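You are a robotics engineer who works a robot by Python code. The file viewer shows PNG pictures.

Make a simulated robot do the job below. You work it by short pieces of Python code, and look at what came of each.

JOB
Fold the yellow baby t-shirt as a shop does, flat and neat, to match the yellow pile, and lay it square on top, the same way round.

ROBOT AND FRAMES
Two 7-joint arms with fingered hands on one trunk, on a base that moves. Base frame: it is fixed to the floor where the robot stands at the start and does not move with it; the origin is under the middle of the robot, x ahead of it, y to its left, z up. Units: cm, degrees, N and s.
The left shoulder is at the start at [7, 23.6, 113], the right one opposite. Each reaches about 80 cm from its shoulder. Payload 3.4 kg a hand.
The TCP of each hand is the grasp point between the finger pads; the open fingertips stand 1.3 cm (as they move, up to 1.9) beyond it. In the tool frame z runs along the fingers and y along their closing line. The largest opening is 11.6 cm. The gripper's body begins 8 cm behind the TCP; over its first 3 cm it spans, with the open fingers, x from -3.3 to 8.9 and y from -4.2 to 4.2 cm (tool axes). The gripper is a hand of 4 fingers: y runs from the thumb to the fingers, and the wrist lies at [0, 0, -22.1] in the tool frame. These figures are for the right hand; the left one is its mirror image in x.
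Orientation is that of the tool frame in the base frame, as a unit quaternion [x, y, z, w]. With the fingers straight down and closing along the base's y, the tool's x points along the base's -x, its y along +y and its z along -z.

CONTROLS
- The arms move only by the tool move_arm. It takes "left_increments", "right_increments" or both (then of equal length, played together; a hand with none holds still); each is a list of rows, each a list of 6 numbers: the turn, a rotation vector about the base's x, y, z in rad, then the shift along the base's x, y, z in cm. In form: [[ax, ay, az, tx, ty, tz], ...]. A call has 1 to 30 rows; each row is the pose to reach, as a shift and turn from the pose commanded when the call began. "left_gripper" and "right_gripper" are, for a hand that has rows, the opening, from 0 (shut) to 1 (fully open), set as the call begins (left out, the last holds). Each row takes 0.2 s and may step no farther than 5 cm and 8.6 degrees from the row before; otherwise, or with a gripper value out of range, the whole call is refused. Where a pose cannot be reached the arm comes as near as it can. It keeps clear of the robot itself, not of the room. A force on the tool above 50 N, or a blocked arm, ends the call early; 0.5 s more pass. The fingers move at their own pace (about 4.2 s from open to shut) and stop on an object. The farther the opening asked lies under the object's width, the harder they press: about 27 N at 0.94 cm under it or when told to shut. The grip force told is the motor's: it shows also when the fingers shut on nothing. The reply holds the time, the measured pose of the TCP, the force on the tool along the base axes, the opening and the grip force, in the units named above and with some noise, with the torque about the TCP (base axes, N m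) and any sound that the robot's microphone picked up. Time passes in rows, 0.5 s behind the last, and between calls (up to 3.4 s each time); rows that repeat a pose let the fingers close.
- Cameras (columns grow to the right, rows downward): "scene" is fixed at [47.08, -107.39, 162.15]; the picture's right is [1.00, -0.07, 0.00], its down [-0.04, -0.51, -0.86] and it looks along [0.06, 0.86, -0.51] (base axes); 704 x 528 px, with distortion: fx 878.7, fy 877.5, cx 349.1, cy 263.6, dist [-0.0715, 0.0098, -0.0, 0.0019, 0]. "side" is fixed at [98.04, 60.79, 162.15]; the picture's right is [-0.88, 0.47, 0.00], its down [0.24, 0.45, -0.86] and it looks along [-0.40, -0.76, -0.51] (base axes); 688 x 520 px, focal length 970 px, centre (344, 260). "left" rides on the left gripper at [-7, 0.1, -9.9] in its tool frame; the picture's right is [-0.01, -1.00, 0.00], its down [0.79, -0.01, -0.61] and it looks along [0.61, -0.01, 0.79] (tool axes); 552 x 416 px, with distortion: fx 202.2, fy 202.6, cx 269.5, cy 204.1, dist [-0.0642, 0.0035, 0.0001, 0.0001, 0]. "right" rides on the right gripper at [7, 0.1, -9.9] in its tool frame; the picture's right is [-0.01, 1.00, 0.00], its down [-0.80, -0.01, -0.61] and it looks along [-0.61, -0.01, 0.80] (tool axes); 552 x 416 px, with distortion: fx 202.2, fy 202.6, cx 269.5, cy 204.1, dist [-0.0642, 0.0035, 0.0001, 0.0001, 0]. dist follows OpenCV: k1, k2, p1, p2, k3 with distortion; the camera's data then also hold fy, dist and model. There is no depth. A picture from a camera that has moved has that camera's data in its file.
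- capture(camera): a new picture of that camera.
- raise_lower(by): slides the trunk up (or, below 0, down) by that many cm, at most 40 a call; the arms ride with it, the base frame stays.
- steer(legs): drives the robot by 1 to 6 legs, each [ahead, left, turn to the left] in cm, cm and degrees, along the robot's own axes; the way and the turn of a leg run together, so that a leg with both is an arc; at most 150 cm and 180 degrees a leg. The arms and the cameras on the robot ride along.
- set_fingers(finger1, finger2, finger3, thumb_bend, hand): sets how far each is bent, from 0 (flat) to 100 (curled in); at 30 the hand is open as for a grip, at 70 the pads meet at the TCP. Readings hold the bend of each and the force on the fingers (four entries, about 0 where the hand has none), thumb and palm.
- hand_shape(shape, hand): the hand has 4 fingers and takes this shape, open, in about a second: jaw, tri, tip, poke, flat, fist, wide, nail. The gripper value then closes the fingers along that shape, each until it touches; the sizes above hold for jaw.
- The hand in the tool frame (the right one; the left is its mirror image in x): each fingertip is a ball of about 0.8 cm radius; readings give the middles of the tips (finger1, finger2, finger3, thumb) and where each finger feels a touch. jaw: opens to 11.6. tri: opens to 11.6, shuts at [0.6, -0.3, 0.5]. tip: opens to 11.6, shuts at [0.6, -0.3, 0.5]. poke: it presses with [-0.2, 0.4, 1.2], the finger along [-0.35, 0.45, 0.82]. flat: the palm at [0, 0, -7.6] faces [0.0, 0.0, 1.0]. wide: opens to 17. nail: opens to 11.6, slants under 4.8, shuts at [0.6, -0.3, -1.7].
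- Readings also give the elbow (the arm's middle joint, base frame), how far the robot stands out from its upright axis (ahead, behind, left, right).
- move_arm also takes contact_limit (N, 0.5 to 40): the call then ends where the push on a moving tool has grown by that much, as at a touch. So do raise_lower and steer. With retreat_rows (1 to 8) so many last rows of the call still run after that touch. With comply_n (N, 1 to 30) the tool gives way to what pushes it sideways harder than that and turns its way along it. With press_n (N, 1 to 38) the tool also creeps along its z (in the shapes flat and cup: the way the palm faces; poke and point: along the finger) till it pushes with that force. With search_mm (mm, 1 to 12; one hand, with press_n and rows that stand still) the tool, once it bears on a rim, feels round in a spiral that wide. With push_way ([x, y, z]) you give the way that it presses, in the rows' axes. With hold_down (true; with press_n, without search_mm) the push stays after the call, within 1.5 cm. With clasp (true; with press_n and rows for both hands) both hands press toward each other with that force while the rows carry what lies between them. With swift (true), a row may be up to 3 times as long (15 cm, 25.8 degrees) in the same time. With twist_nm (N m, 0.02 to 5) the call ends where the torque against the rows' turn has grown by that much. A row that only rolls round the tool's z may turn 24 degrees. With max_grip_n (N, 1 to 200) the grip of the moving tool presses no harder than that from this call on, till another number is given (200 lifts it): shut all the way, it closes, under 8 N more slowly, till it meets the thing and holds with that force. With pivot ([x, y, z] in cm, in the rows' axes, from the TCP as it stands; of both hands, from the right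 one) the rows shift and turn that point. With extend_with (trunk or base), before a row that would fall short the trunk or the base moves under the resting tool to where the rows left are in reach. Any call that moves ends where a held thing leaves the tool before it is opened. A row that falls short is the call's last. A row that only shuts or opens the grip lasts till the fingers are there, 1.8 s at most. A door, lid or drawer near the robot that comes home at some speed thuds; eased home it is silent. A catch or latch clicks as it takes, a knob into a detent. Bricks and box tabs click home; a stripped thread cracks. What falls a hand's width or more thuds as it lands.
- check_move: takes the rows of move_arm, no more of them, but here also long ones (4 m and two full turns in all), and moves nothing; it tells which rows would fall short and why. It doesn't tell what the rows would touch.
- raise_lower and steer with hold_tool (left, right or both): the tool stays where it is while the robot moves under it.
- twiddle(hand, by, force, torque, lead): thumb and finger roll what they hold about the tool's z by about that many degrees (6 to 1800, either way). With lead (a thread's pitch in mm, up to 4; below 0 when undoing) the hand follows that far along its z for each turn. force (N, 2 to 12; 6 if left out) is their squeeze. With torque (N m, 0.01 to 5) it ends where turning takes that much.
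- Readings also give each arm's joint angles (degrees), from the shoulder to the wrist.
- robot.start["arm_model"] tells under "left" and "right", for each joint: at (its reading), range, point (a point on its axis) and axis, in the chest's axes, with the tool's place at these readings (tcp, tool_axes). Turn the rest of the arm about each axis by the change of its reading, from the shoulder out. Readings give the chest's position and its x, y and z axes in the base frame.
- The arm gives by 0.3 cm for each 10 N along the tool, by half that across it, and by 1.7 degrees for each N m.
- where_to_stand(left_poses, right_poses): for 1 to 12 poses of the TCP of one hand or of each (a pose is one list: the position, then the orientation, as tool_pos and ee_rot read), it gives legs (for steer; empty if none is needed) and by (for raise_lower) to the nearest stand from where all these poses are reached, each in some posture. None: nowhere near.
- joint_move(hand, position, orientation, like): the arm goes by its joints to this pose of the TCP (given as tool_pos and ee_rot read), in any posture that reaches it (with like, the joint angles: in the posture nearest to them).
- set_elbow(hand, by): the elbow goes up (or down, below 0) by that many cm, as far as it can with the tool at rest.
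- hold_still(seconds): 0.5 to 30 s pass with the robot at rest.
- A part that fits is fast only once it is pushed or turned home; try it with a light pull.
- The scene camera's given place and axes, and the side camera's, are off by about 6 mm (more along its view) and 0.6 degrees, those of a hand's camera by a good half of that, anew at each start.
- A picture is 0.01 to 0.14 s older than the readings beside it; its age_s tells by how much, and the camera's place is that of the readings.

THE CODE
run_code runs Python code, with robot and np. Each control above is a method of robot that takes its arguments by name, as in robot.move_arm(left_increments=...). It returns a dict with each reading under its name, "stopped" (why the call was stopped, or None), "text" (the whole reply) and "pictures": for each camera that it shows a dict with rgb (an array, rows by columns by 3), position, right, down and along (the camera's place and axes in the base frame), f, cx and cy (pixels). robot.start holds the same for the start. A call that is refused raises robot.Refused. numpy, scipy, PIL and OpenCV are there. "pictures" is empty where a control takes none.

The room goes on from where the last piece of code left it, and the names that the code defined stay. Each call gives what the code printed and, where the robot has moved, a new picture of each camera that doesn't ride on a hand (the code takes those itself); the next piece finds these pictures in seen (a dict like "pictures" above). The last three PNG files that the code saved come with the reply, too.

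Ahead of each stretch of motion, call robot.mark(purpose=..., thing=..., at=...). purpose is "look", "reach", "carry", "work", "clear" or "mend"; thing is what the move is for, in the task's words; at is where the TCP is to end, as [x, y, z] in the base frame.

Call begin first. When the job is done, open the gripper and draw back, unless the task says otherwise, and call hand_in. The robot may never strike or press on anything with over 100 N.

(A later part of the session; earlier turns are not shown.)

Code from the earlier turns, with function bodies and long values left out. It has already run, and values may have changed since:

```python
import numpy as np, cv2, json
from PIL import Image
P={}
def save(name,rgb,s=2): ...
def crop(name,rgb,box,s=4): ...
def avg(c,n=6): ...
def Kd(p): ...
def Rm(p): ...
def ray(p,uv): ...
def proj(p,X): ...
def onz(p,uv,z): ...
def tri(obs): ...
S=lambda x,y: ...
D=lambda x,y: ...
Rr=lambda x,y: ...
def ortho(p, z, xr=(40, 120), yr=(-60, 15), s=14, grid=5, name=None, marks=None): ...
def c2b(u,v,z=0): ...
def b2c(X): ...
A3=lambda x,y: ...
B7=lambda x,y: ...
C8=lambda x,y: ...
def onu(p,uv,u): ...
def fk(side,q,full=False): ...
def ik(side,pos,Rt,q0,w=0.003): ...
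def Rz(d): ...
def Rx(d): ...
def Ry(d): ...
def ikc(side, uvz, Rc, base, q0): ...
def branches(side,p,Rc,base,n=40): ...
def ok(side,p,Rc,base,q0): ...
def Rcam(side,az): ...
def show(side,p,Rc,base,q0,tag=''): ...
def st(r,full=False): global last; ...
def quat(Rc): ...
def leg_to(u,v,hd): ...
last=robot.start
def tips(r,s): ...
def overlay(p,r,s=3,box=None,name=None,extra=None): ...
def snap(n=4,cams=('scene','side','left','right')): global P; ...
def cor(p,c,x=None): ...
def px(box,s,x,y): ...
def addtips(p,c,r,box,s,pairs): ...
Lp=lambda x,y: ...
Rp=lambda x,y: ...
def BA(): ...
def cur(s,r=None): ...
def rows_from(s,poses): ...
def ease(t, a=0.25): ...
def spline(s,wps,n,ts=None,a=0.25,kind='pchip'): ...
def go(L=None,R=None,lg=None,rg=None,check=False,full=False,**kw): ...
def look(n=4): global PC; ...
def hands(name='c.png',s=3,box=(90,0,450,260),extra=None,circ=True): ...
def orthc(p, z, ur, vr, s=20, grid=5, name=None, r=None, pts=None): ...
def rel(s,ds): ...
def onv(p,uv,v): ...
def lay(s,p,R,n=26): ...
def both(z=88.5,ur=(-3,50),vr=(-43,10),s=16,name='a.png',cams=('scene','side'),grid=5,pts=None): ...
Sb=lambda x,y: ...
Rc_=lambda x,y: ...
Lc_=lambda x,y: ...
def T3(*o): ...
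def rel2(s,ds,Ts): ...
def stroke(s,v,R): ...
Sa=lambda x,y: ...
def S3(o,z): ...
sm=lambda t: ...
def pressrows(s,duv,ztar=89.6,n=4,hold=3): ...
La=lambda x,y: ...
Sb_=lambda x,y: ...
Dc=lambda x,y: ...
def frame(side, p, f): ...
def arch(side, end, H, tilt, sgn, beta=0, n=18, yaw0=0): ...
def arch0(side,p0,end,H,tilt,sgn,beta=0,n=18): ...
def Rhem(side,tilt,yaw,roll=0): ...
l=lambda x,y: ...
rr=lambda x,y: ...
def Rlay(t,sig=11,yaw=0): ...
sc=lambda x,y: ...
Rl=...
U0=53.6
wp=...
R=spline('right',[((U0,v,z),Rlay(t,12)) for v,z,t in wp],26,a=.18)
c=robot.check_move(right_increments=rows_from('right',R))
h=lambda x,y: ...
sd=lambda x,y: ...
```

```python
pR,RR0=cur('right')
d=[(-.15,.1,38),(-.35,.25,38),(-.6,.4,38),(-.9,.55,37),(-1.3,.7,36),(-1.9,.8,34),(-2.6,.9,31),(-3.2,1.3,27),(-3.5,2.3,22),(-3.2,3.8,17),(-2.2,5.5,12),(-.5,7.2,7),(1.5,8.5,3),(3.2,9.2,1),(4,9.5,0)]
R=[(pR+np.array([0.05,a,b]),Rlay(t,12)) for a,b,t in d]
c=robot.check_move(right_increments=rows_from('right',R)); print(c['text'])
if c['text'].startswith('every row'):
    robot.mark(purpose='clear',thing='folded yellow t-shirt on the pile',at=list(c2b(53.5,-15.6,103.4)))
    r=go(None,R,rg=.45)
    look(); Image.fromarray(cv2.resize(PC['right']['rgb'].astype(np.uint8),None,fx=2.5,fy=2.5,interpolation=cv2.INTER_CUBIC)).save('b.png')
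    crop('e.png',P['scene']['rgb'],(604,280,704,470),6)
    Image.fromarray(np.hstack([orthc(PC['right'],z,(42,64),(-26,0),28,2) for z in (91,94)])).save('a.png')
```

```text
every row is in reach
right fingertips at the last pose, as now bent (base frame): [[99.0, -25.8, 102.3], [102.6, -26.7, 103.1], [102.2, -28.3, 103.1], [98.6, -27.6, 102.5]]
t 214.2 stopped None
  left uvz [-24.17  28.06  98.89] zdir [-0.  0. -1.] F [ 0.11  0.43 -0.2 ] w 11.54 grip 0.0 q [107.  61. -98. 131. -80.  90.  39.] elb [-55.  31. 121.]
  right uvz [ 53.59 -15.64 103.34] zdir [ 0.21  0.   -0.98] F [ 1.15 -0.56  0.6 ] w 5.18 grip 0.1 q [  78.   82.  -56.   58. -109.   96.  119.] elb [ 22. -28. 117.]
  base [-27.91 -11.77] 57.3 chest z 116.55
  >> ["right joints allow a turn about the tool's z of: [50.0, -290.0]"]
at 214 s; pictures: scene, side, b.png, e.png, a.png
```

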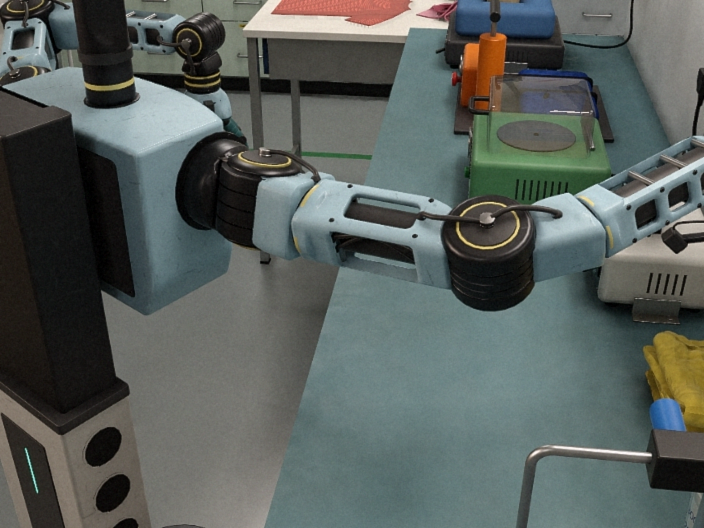

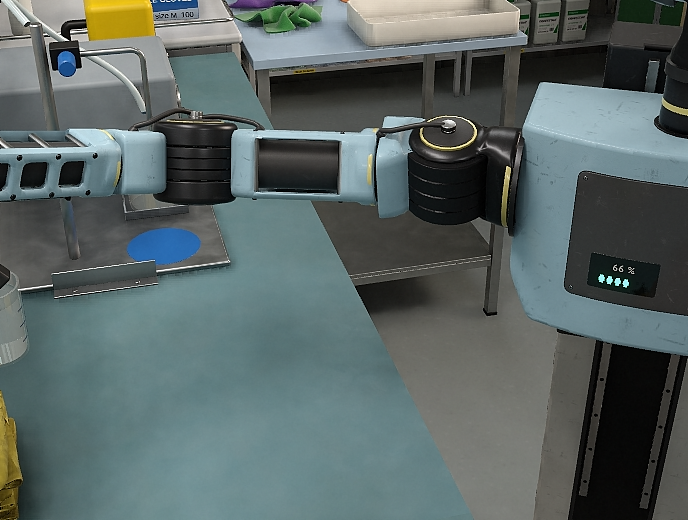

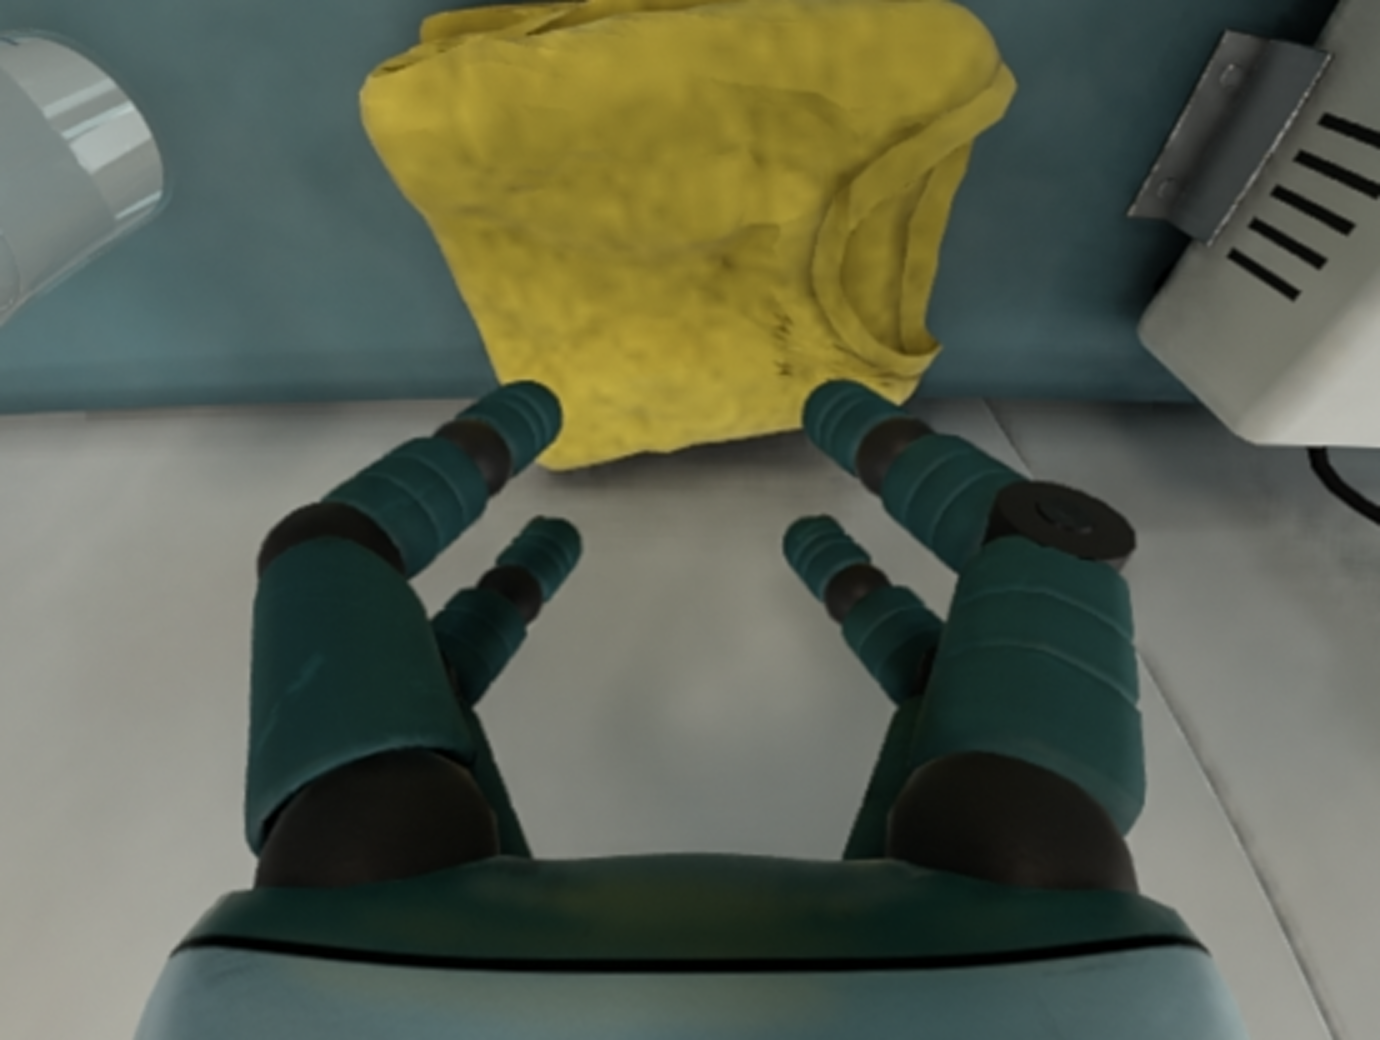

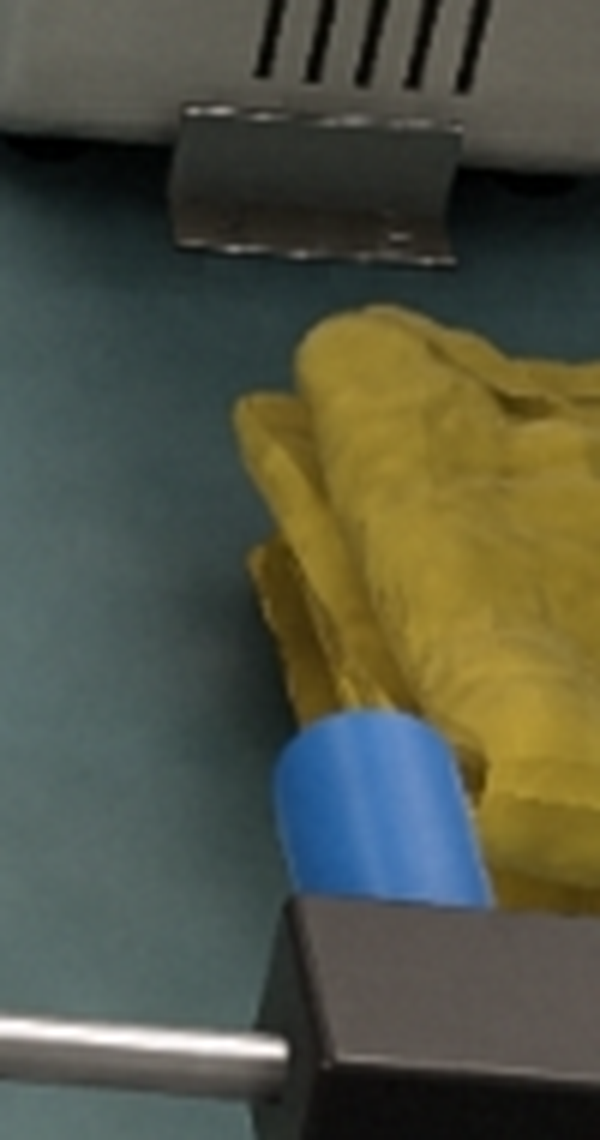

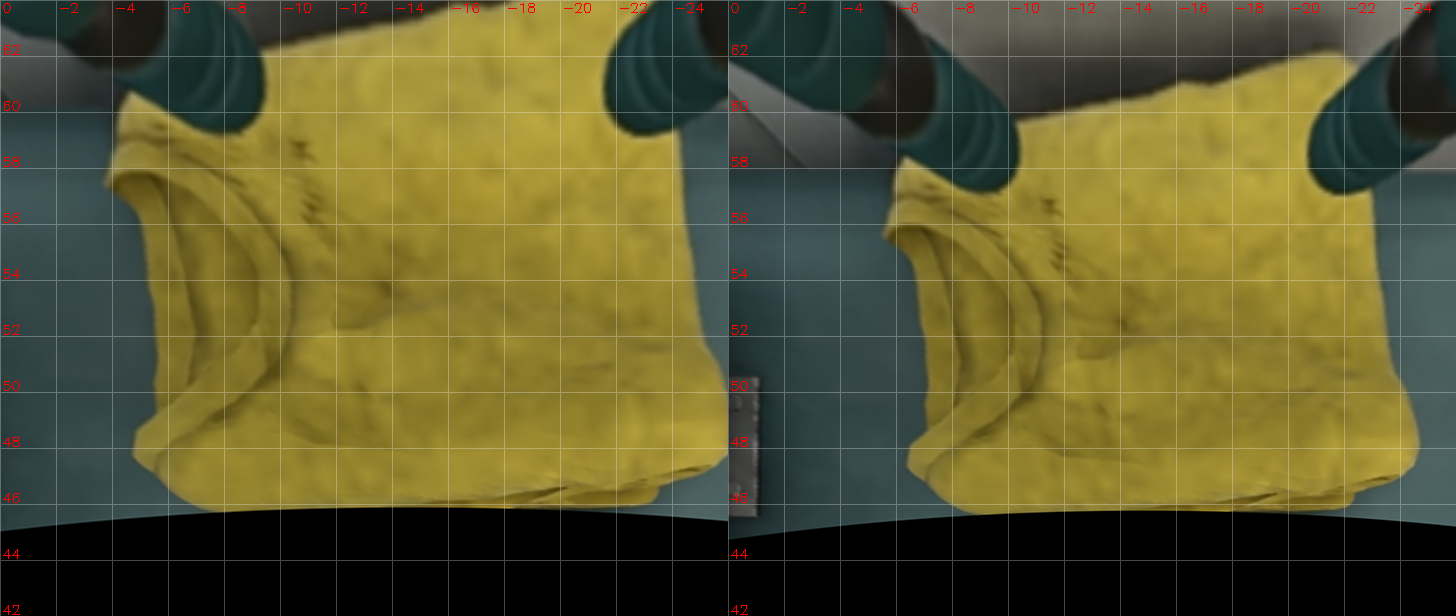

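```python
h=lambda x,y:(PC['right'],(x/2.5-.3,y/2.5-.3)); sc=lambda x,y:(PC['scene'],px((604,280,704,470),6,x,y))
print('collar near tip',T3(h(1016,85),sc(440,322)), T3(h(1003,65),sc(385,305)))
print('neckline corner',T3(h(921,118),sc(505,400)))
print('fold near corner',T3(h(372,75),sc(483,790)))
print('hem corner',[S3(sc(240,400),z).round(1) for z in (92,93,94)])
print('shoulder side',[S3(sc(297,365),z).round(1) for z in (93,94,95)])
crop('d.png',P['side']['rgb'],(0,370,60,520),7)
PA={c:dict(PC[c]) for c in PC}
B2=(-27.91,-11.77,57.3,116.55); q=last['right_joint angles']
for p,R_ in [((53.2,-15.5,93),Rlay(0,6,7.5)),((53.55,-14.2,93),Rlay(0,6,0)),((49,-13.6,92.8),Rlay(0,2,0)),((58,-13.6,93),Rlay(0,15,0)),((58,-13.6,93),Rlay(0,18,0))]:
    q=show('right',p,R_,B2,q)
```

```text
collar near tip (array([48.12, -6.74, 94.06]), [0.86, 0.86]) (array([47.16, -7.49, 94.79]), [0.36, 0.36])
neckline corner (array([49.23, -8.78, 93.38]), [0.9, 0.9])
fold near corner (array([ 46.87, -23.69,  94.49]), [0.11, 0.11])
hem corner [array([44.8, -7.7, 92. ]), array([44.4, -9.1, 93. ]), array([ 44.1, -10.5,  94. ])]
shoulder side [array([45.9, -7.6, 93. ]), array([45.5, -9. , 94. ]), array([ 45.1, -10.5,  95. ])]
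 right [ 53.2 -15.5  93. ] [  66.   77.  -59.   45. -101.   86.  107.] err 0.0 elbow [ 22. -26. 114.]
 right [ 53.6 -14.2  93. ] [  69.   73.  -59.   42. -104.   87.  114.] err 0.0 elbow [ 22. -24. 114.]
 right [ 49.  -13.6  92.8] [ 63.  82. -61.  59. -95.  88. 124.] err 0.0 elbow [ 21. -28. 115.]
 right [ 58.  -13.6  93. ] [  74.   68.  -64.   32. -108.   77.  110.] err 0.01 elbow [ 23. -21. 114.]
 right [ 58.  -13.6  93. ] [  71.   73.  -65.   42. -107.   74.  116.] err 0.0 elbow [ 22. -24. 114.]
at 214 s; pictures: d.png
```

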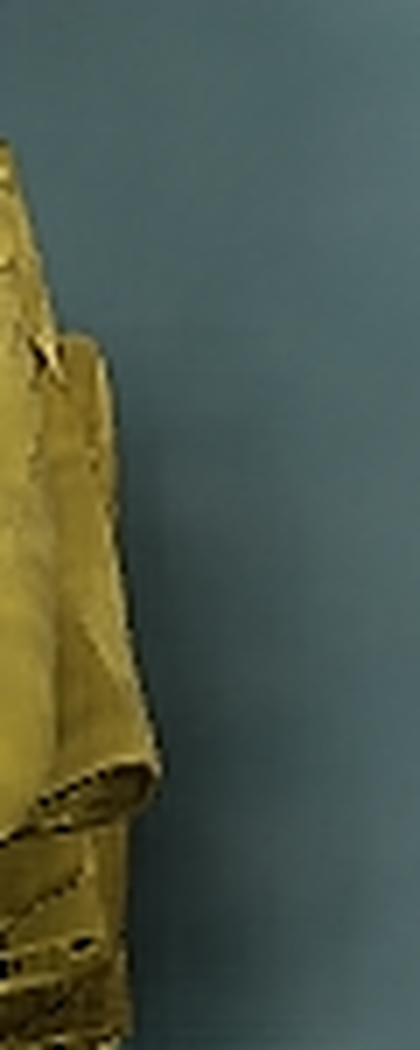

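```python
robot.mark(purpose='work',thing='folded yellow t-shirt, square it on the pile',at=list(c2b(53.6,-14.2,93)))
R=spline('right',[((53.25,-15.6,97.5),Rlay(0,6.5,7.5)),((53.2,-15.6,93.6),Rlay(0,6,7.5))],10,ts=[0,.55,1])
r=go(None,R,rg=.8)
r=go(None,rel('right',[(0,0,0)]*3),press_n=3)
look(); Image.fromarray(cv2.resize(PC['right']['rgb'].astype(np.uint8),None,fx=2,fy=2,interpolation=cv2.INTER_CUBIC)).save('b.png'); print(b2c(tips(last,'right')))
crop('e.png',P['scene']['rgb'],(604,280,704,470),6); crop('d.png',P['side']['rgb'],(0,370,60,520),7); PB={c:dict(PC[c]) for c in PC}
```

```text
t 216.6 stopped None
  left uvz [-24.19  28.06  98.89] zdir [-0.  0. -1.] F [ 0.16  0.65 -0.1 ] w 11.54 grip 0.0 q [107.  61. -98. 131. -80.  90.  39.] elb [-55.  31. 121.]
  right uvz [ 53.15 -15.58  93.63] zdir [ 0.11  0.01 -0.99] F [0.3  0.48 2.6 ] w 9.23 grip 0.1 q [ 66.  80. -60.  51. -99.  86. 110.] elb [ 22. -27. 115.]
  base [-27.91 -11.77] 57.3 chest z 116.56
  >> ["right joints allow a turn about the tool's z of: [60.0, -280.0]"]
t 217.6 stopped None
  left uvz [-24.18  28.06  98.89] zdir [-0.  0. -1.] F [ 0.4  0.5 -0.1] w 11.54 grip 0.0 q [107.  61. -98. 131. -80.  90.  39.] elb [-55.  31. 121.]
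  right uvz [ 53.18 -15.58  93.56] zdir [ 0.11  0.01 -0.99] F [-0.03 -0.31  2.6 ] w 9.23 grip 0.0 q [ 66.  80. -60.  51. -99.  86. 110.] elb [ 22. -27. 115.]
  base [-27.91 -11.77] 57.3 chest z 116.55
  >> ["right joints allow a turn about the tool's z of: [60.0, -280.0]"]
[[ 50.62 -10.47  92.91]
 [ 54.39  -9.94  93.23]
 [ 55.83 -20.75  93.28]
 [ 52.19 -21.23  92.85]]
at 218 s; pictures: scene, side, b.png, e.png, d.png
```

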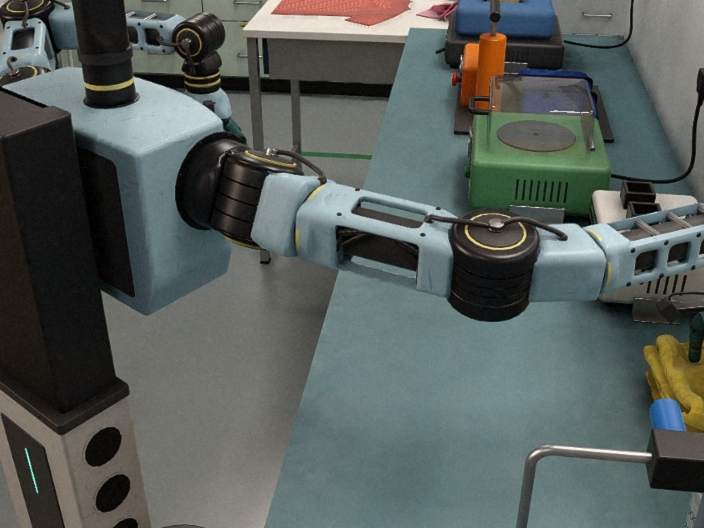

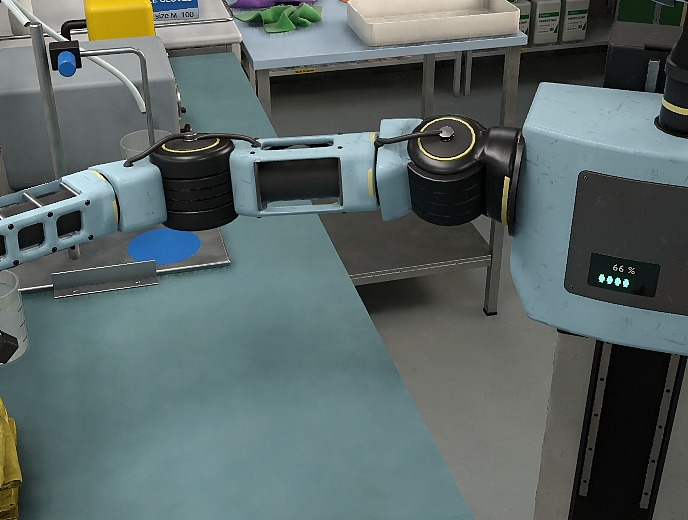

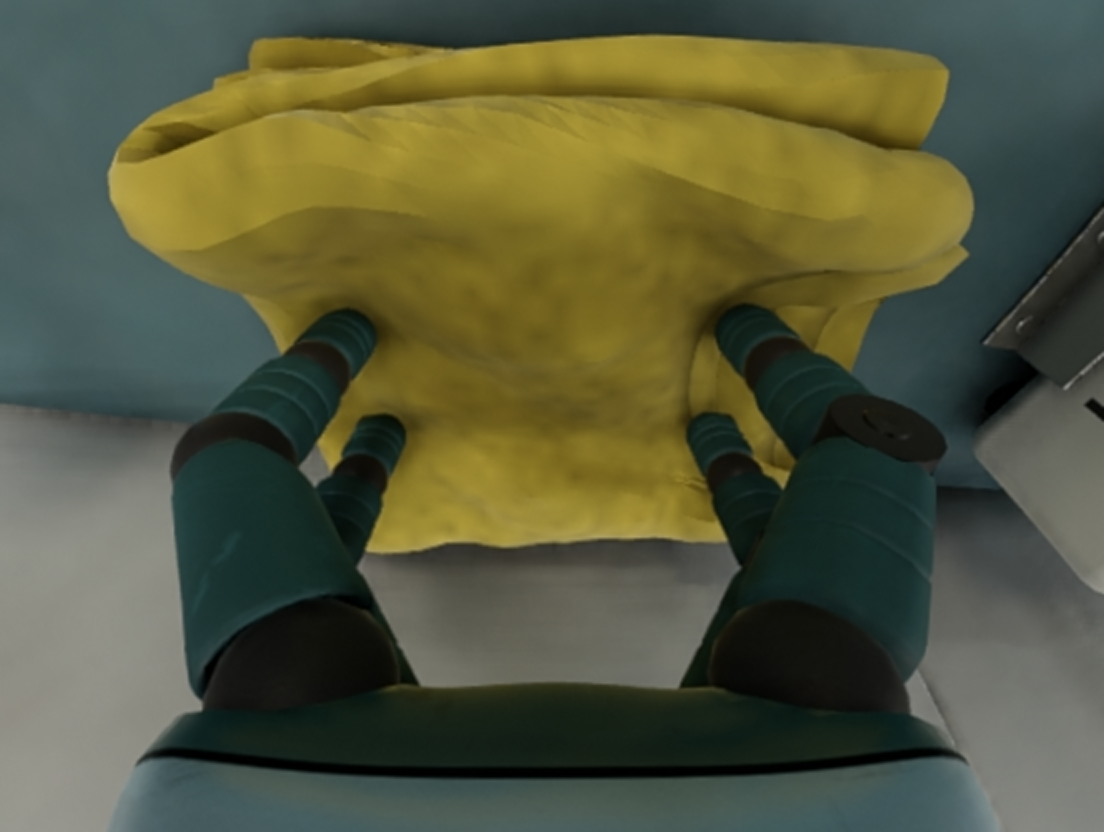

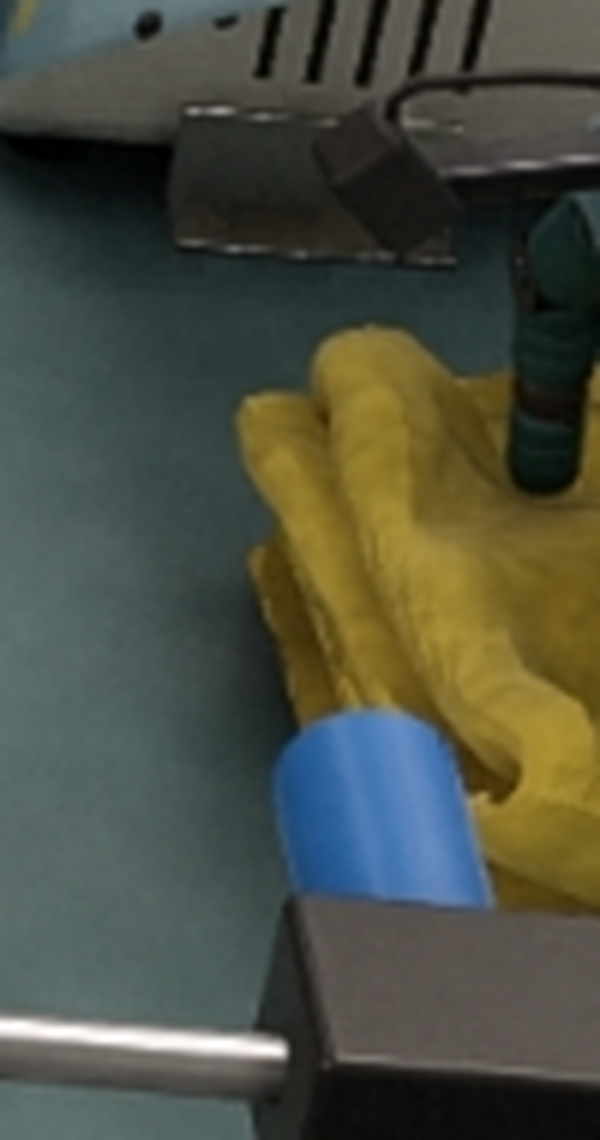

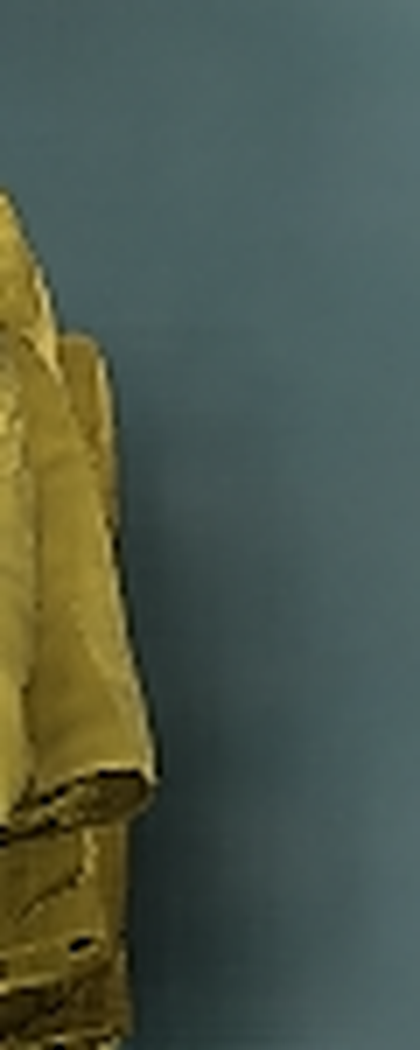

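```python
ss=ease(np.arange(1,9)/8,.3)
r=go(None,rel2('right',[(.4*s,1.45*s,0) for s in ss],[Rz(-8.3*s) for s in ss]),press_n=3)
look(); Image.fromarray(cv2.resize(PC['right']['rgb'].astype(np.uint8),None,fx=2,fy=2,interpolation=cv2.INTER_CUBIC)).save('b.png'); print(b2c(tips(last,'right')))
def pair(c,box,s,A,B_): 
    f=lambda p:np.array(Image.fromarray(p[c]['rgb'].astype(np.uint8)).crop(box).resize(((box[2]-box[0])*s,(box[3]-box[1])*s),Image.LANCZOS))
    return np.hstack([f(A),f(B_)])
Image.fromarray(pair('scene',(624,310,704,440),7,PB,PC)).save('e.png'); Image.fromarray(pair('side',(0,380,50,520),7,PB,PC)).save('d.png')
```

```text
t 219.9 stopped None
  left uvz [-24.19  28.06  98.89] zdir [-0.  0. -1.] F [0.11 0.43 0.  ] w 11.54 grip 0.0 q [107.  61. -98. 131. -80.  90.  39.] elb [-55.  31. 121.]
  right uvz [ 53.58 -14.14  93.38] zdir [ 0.11 -0.   -0.99] F [ 0.33 -0.54  1.7 ] w 9.52 grip 4.7 q [  68.   76.  -60.   48. -103.   88.  118.] elb [ 23. -26. 114.]
  base [-27.91 -11.77] 57.3 chest z 116.55
  >> ["right joints allow a turn about the tool's z of: [50.0, -290.0]"]
[[ 51.76  -8.72  92.71]
 [ 55.55  -8.71  93.09]
 [ 55.5  -19.65  93.14]
 [ 51.68 -19.61  92.78]]
at 221 s; pictures: scene, side, b.png, e.png, d.png
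```

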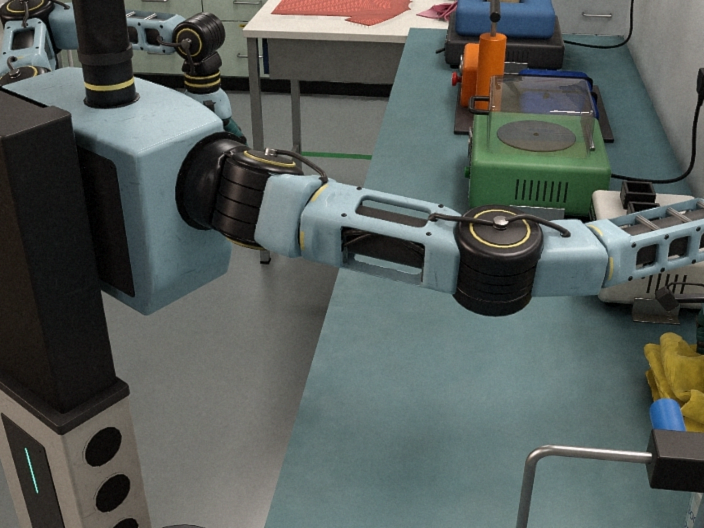

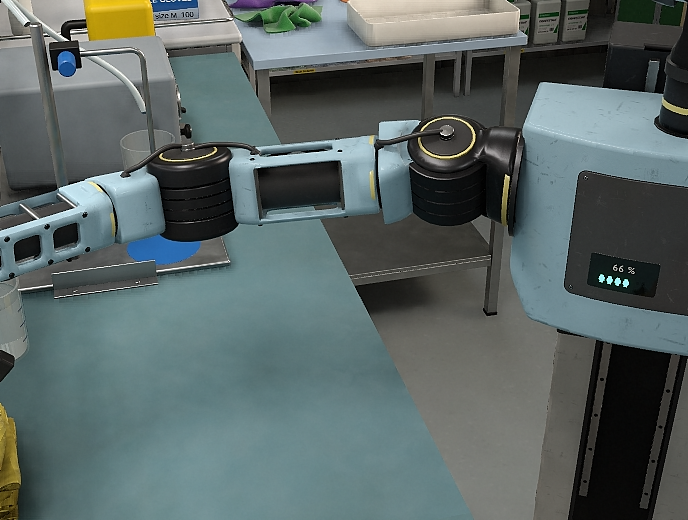

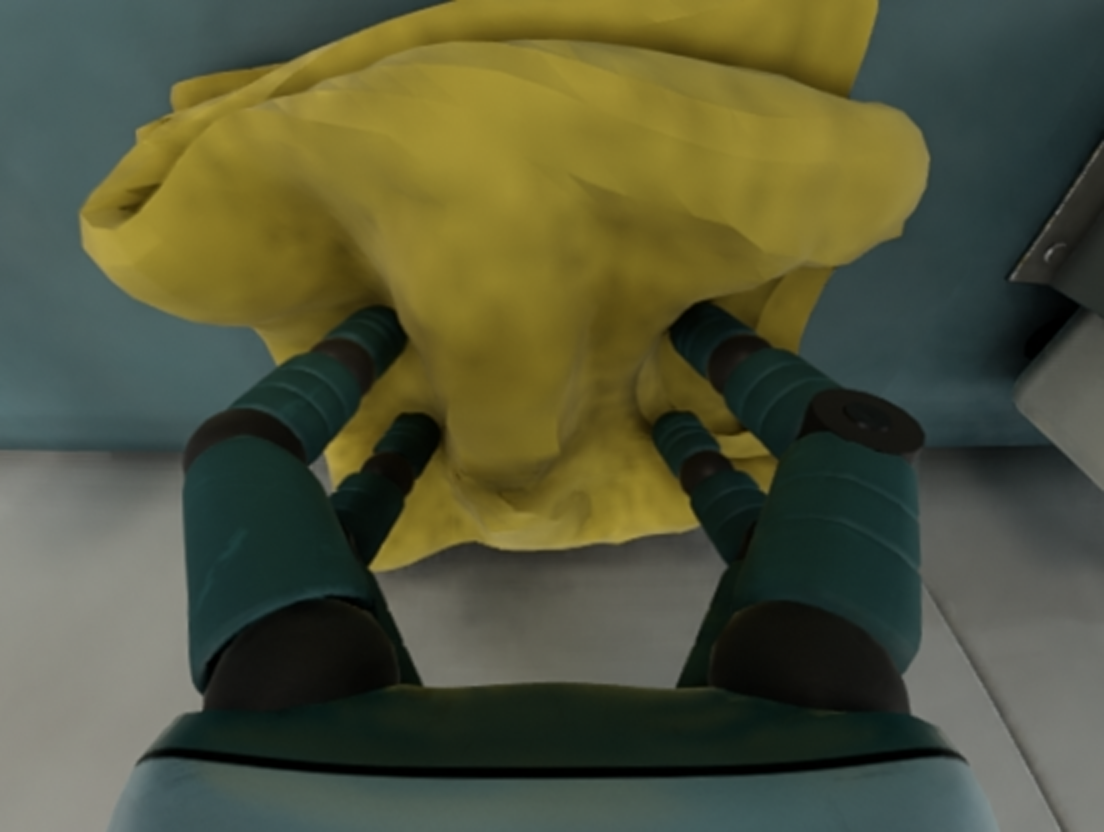

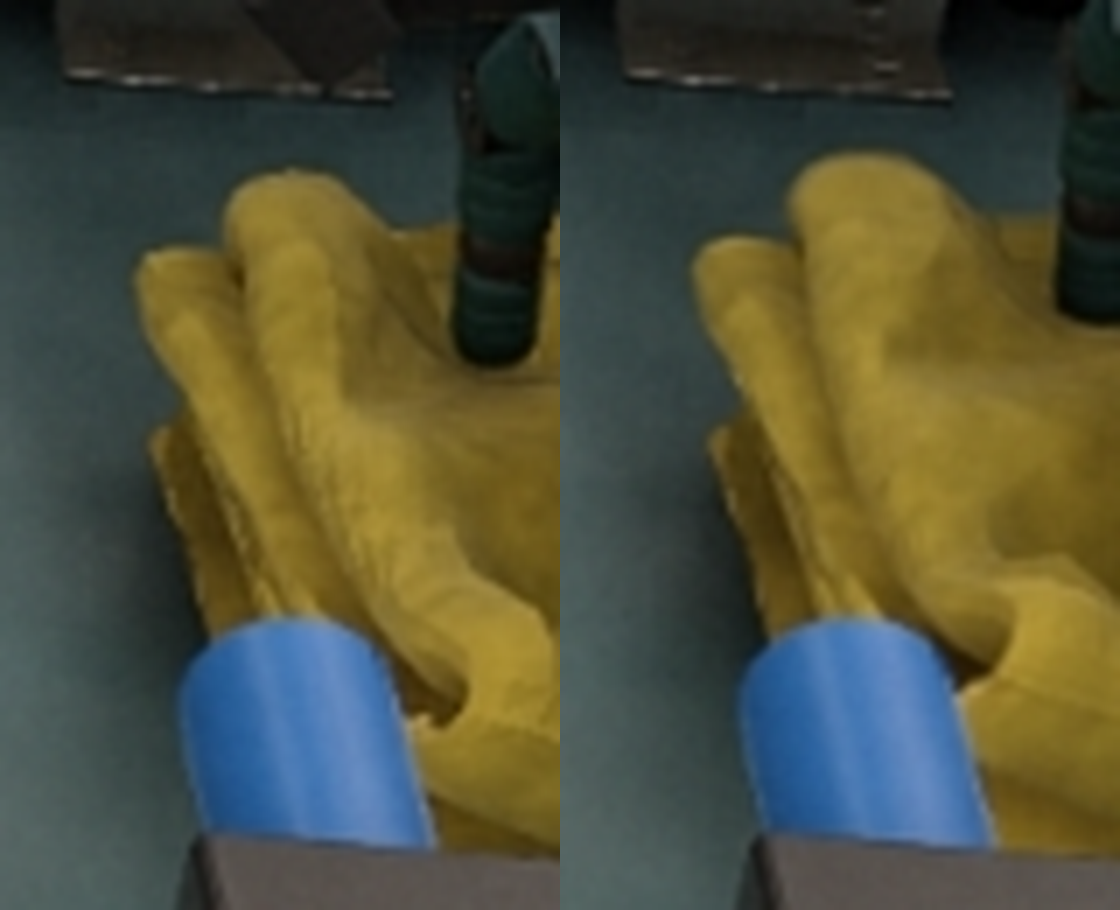

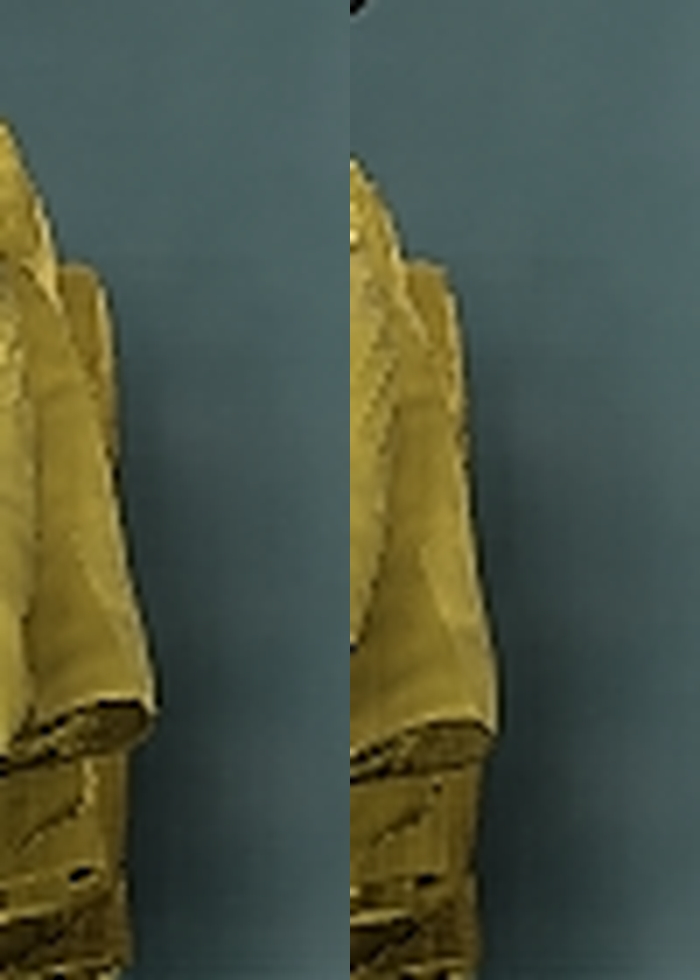

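```python
Image.fromarray(np.hstack([orthc(p['right'],92.6,(44,63),(-27,-2),30,2) for p in (PB,PC)])).save('a.png')
print({k:last[k] for k in last if k.startswith('right_') and k not in ('right_fingertips',)})
```

```text
{'right_tool_pos': [100.8, -25.4, 93.38], 'right_ee_rot': [0.114, 0.992, -0.008, 0.053], 'right_force': [0.2, -0.6, 1.7], 'right_moment': [-0.04, 0.08, 0.01], 'right_width': 9.52, 'right_finger_force': 4.7, 'right_shape': 'jaw', 'right_bend': [38.0, 38.0, 38.0, 36.0], 'right_finger forces': [0.0, 0.0, 0.0, 0.0, 0.1, 0.0], 'right_joint angles': [67.6, 76.2, -59.5, 47.7, -102.8, 87.5, 117.9], 'right_elbow': [68.2, -29.9, 114.5]}
at 221 s; pictures: a.png
```

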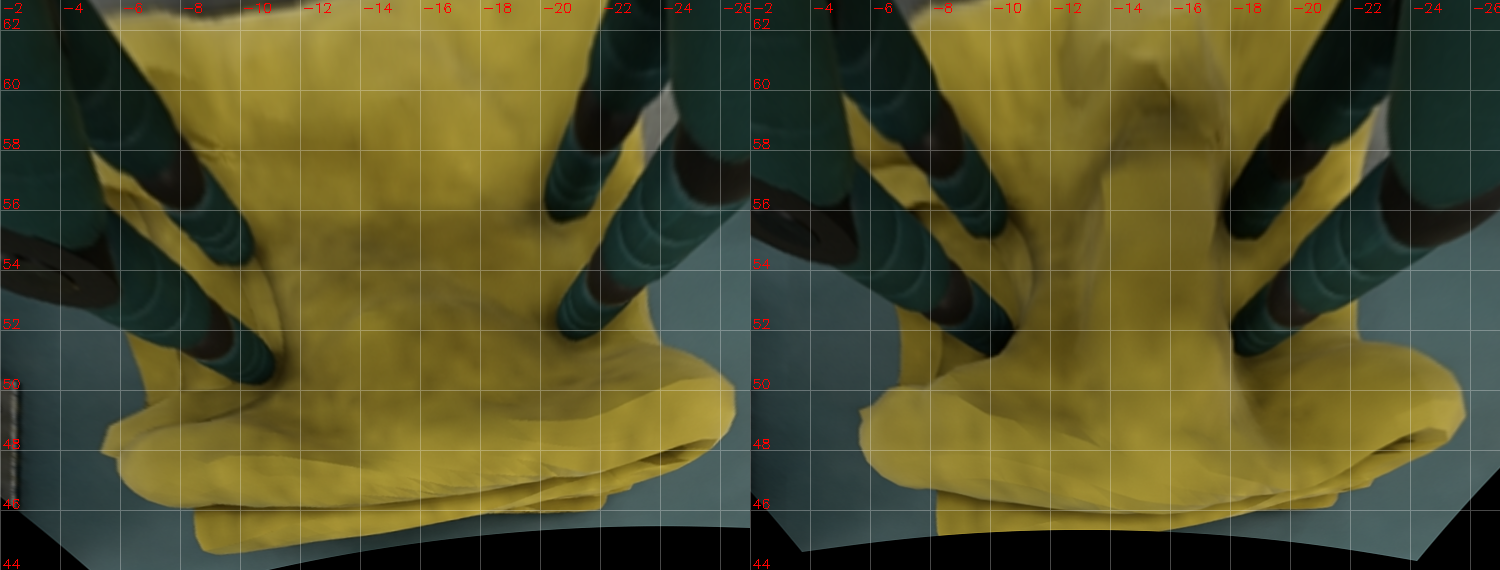

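```python
c=robot.capture(camera='right'); print(c['text'][:1500]); print([k for k in c if k!='pictures'])
Image.fromarray(cv2.resize(c['pictures']['right']['rgb'].astype(np.uint8),None,fx=2,fy=2,interpolation=cv2.INTER_CUBIC)).save('b.png')
```

```text
taken
['stopped', 'text', 'taken']
at 221 s; pictures: b.png
```

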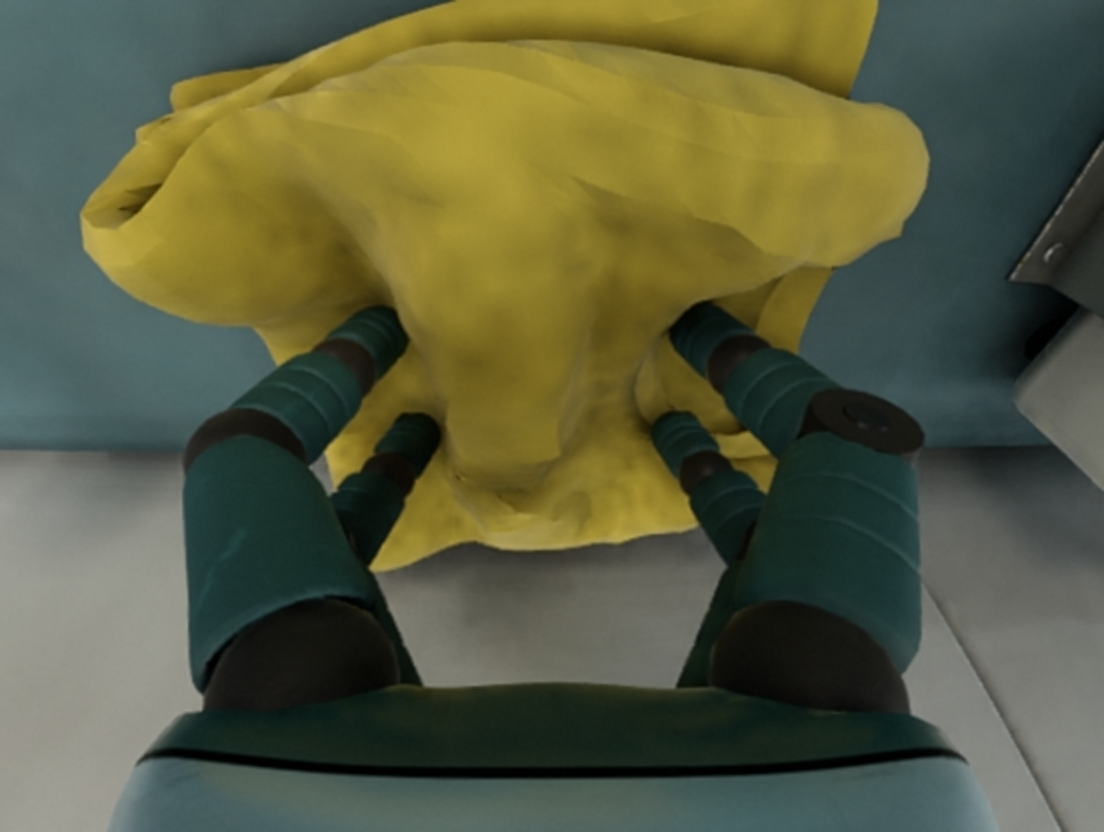

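```python
robot.mark(purpose='mend',thing='folded yellow t-shirt, smooth out the ridge',at=list(c2b(53.8,-13.3,93.4)))
r=go(None,rel('right',[(.05,.15,0),(.1,.35,0),(.16,.55,0),(.22,.72,0),(.25,.8,0)]),rg=.84)
look(); Image.fromarray(cv2.resize(PC['right']['rgb'].astype(np.uint8),None,fx=2,fy=2,interpolation=cv2.INTER_CUBIC)).save('b.png'); print(b2c(tips(last,'right')))
Image.fromarray(np.hstack([orthc(p['right'],92.6,(44,63),(-27,-2),30,2) for p in (PB,PC)])).save('a.png'); Image.fromarray(pair('scene',(624,310,704,440),7,PB,PC)).save('e.png')
```

```text
t 222.3 stopped None
  left uvz [-24.18  28.06  98.89] zdir [-0.  0. -1.] F [ 0.28  0.57 -0.2 ] w 11.54 grip 0.0 q [107.  61. -98. 131. -80.  90.  39.] elb [-55.  31. 121.]
  right uvz [ 53.82 -13.38  93.39] zdir [ 0.11 -0.01 -0.99] F [ 0.94 -0.1   0.4 ] w 9.86 grip 0.0 q [  69.   74.  -59.   46. -104.   88.  118.] elb [ 23. -25. 114.]
  base [-27.91 -11.77] 57.3 chest z 116.55
  >> ["right joints allow a turn about the tool's z of: [50.0, -290.0]"]
[[ 52.05  -7.75  92.71]
 [ 55.86  -7.73  93.18]
 [ 55.74 -18.98  93.13]
 [ 51.9  -19.07  92.76]]
at 222 s; pictures: scene, side, b.png, a.png, e.png
```

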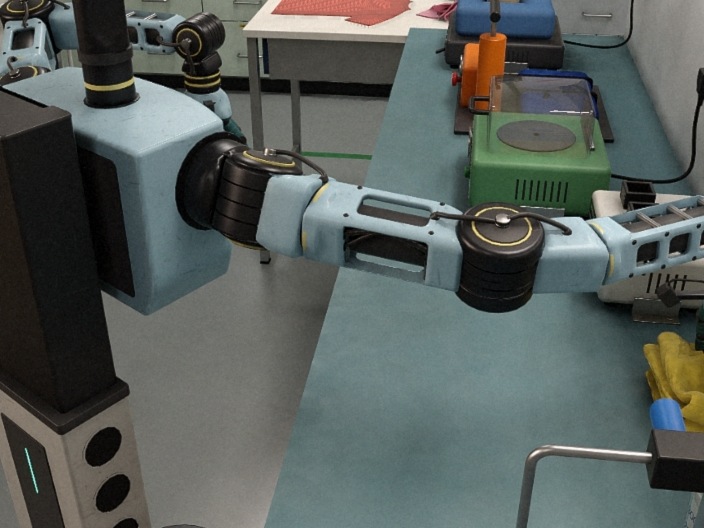

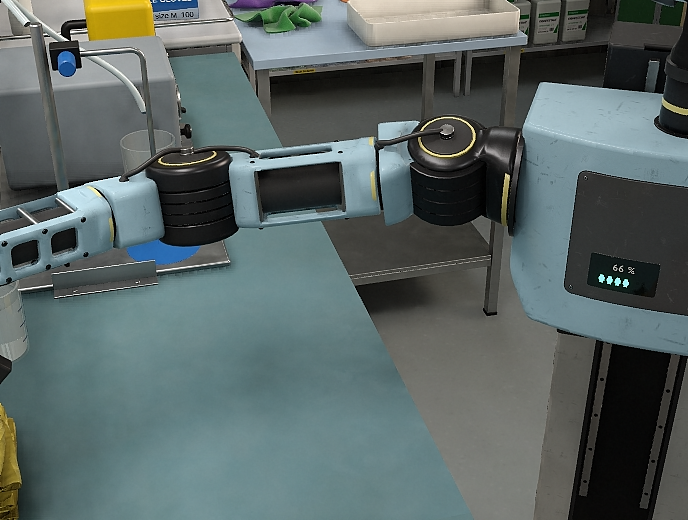

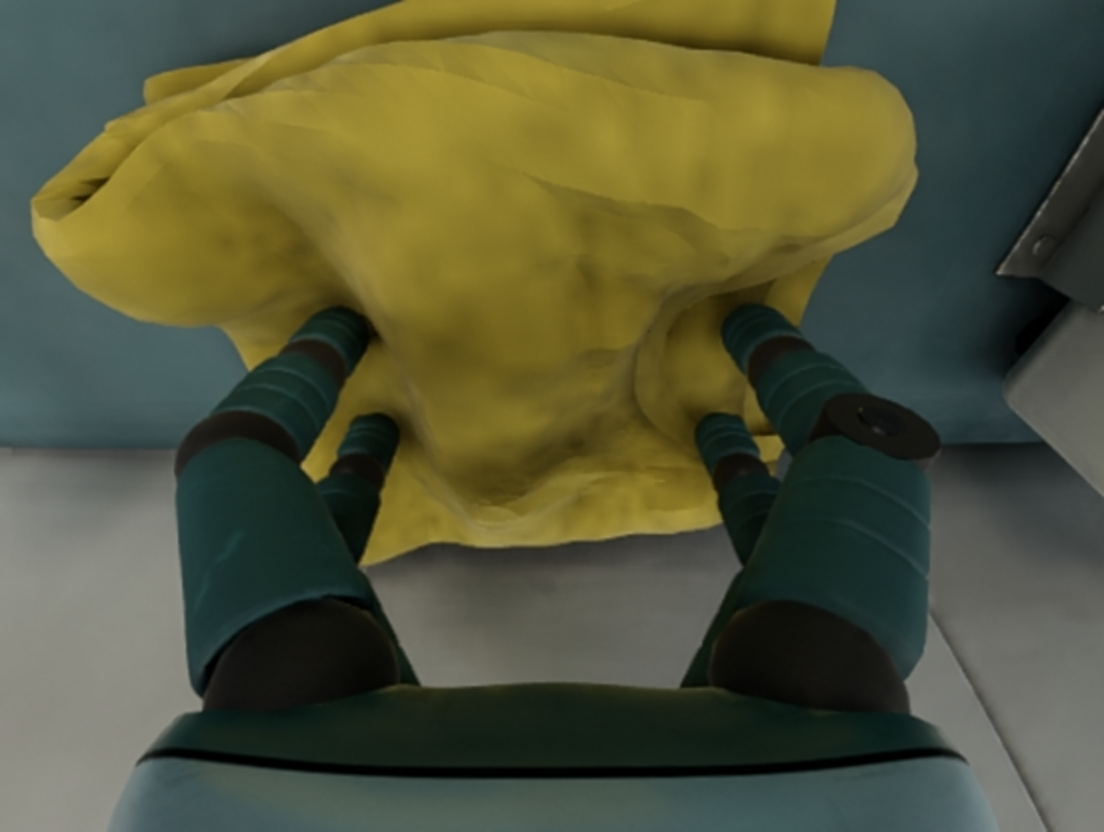

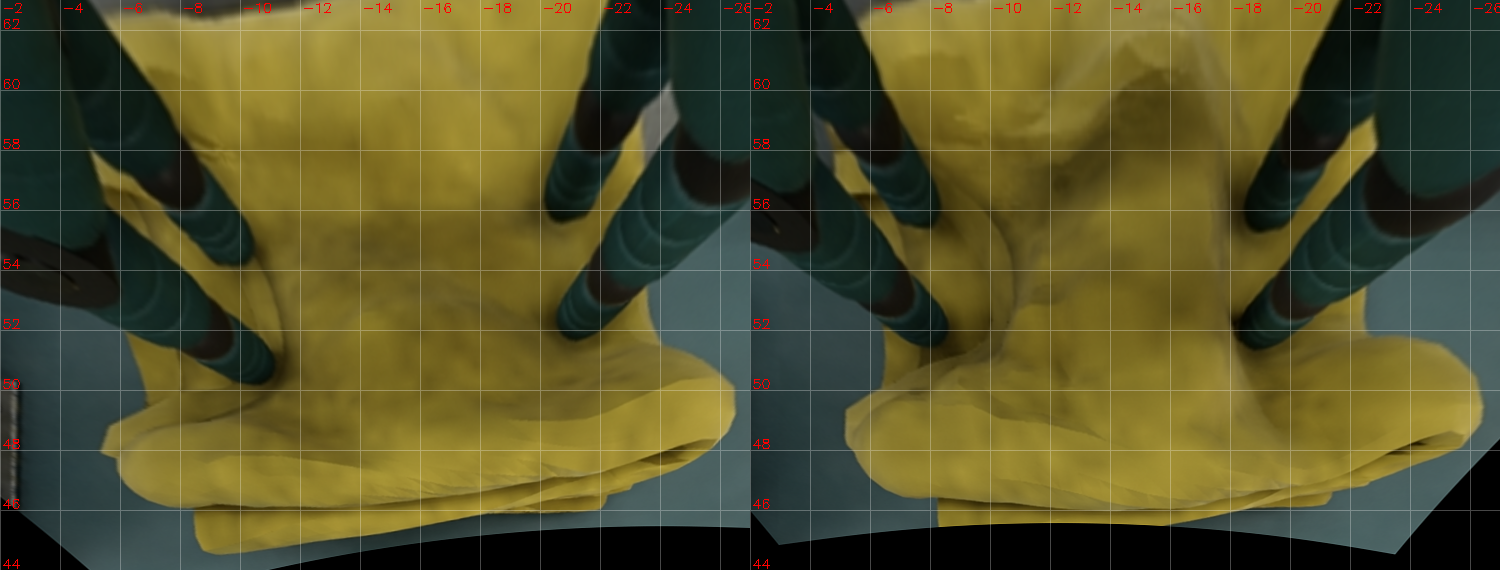

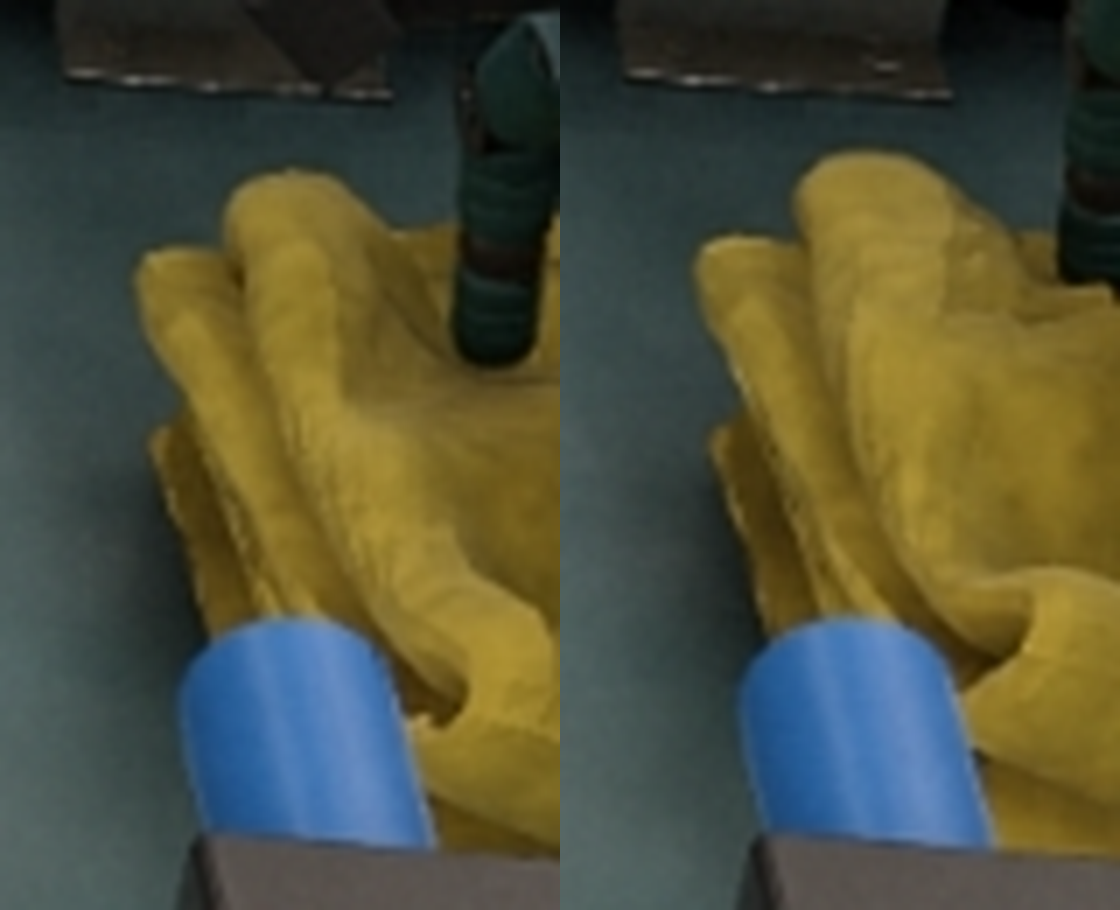

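```python
robot.mark(purpose='clear',thing='folded yellow t-shirt on the pile',at=list(c2b(52,-13.6,101.5)))
pR,RR0=cur('right')
R=spline('right',[(pR+np.array([-.1,0,3.6]),RR0),((52.2,-13.6,101.5),Rlay(0,4,0))],8,a=.3)
r=go(None,R)
look(); Image.fromarray(cv2.resize(PC['right']['rgb'].astype(np.uint8),None,fx=2.5,fy=2.5,interpolation=cv2.INTER_CUBIC)).save('b.png')
Image.fromarray(np.hstack([orthc(p['right'],94,(42,64),(-27,-1),28,2) for p in (PA,PC)])).save('a.png'); Image.fromarray(pair('scene',(624,310,704,440),7,PA,PC)).save('e.png')
```

```text
t 224.2 stopped None
  left uvz [-24.17  28.07  98.89] zdir [-0.  0. -1.] F [0.26 0.67 0.1 ] w 11.54 grip 0.1 q [107.  61. -98. 131. -80.  90.  39.] elb [-55.  31. 121.]
  right uvz [ 52.3  -13.55 101.41] zdir [ 0.07  0.   -1.  ] F [0.67 0.66 0.3 ] w 9.86 grip 0.0 q [  80.   75.  -57.   48. -110.  102.  117.] elb [ 23. -25. 116.]
  base [-27.91 -11.77] 57.3 chest z 116.55
  >> ["right joints allow a turn about the tool's z of: [50.0, -290.0]"]
at 224 s; pictures: scene, side, b.png, a.png, e.png
```

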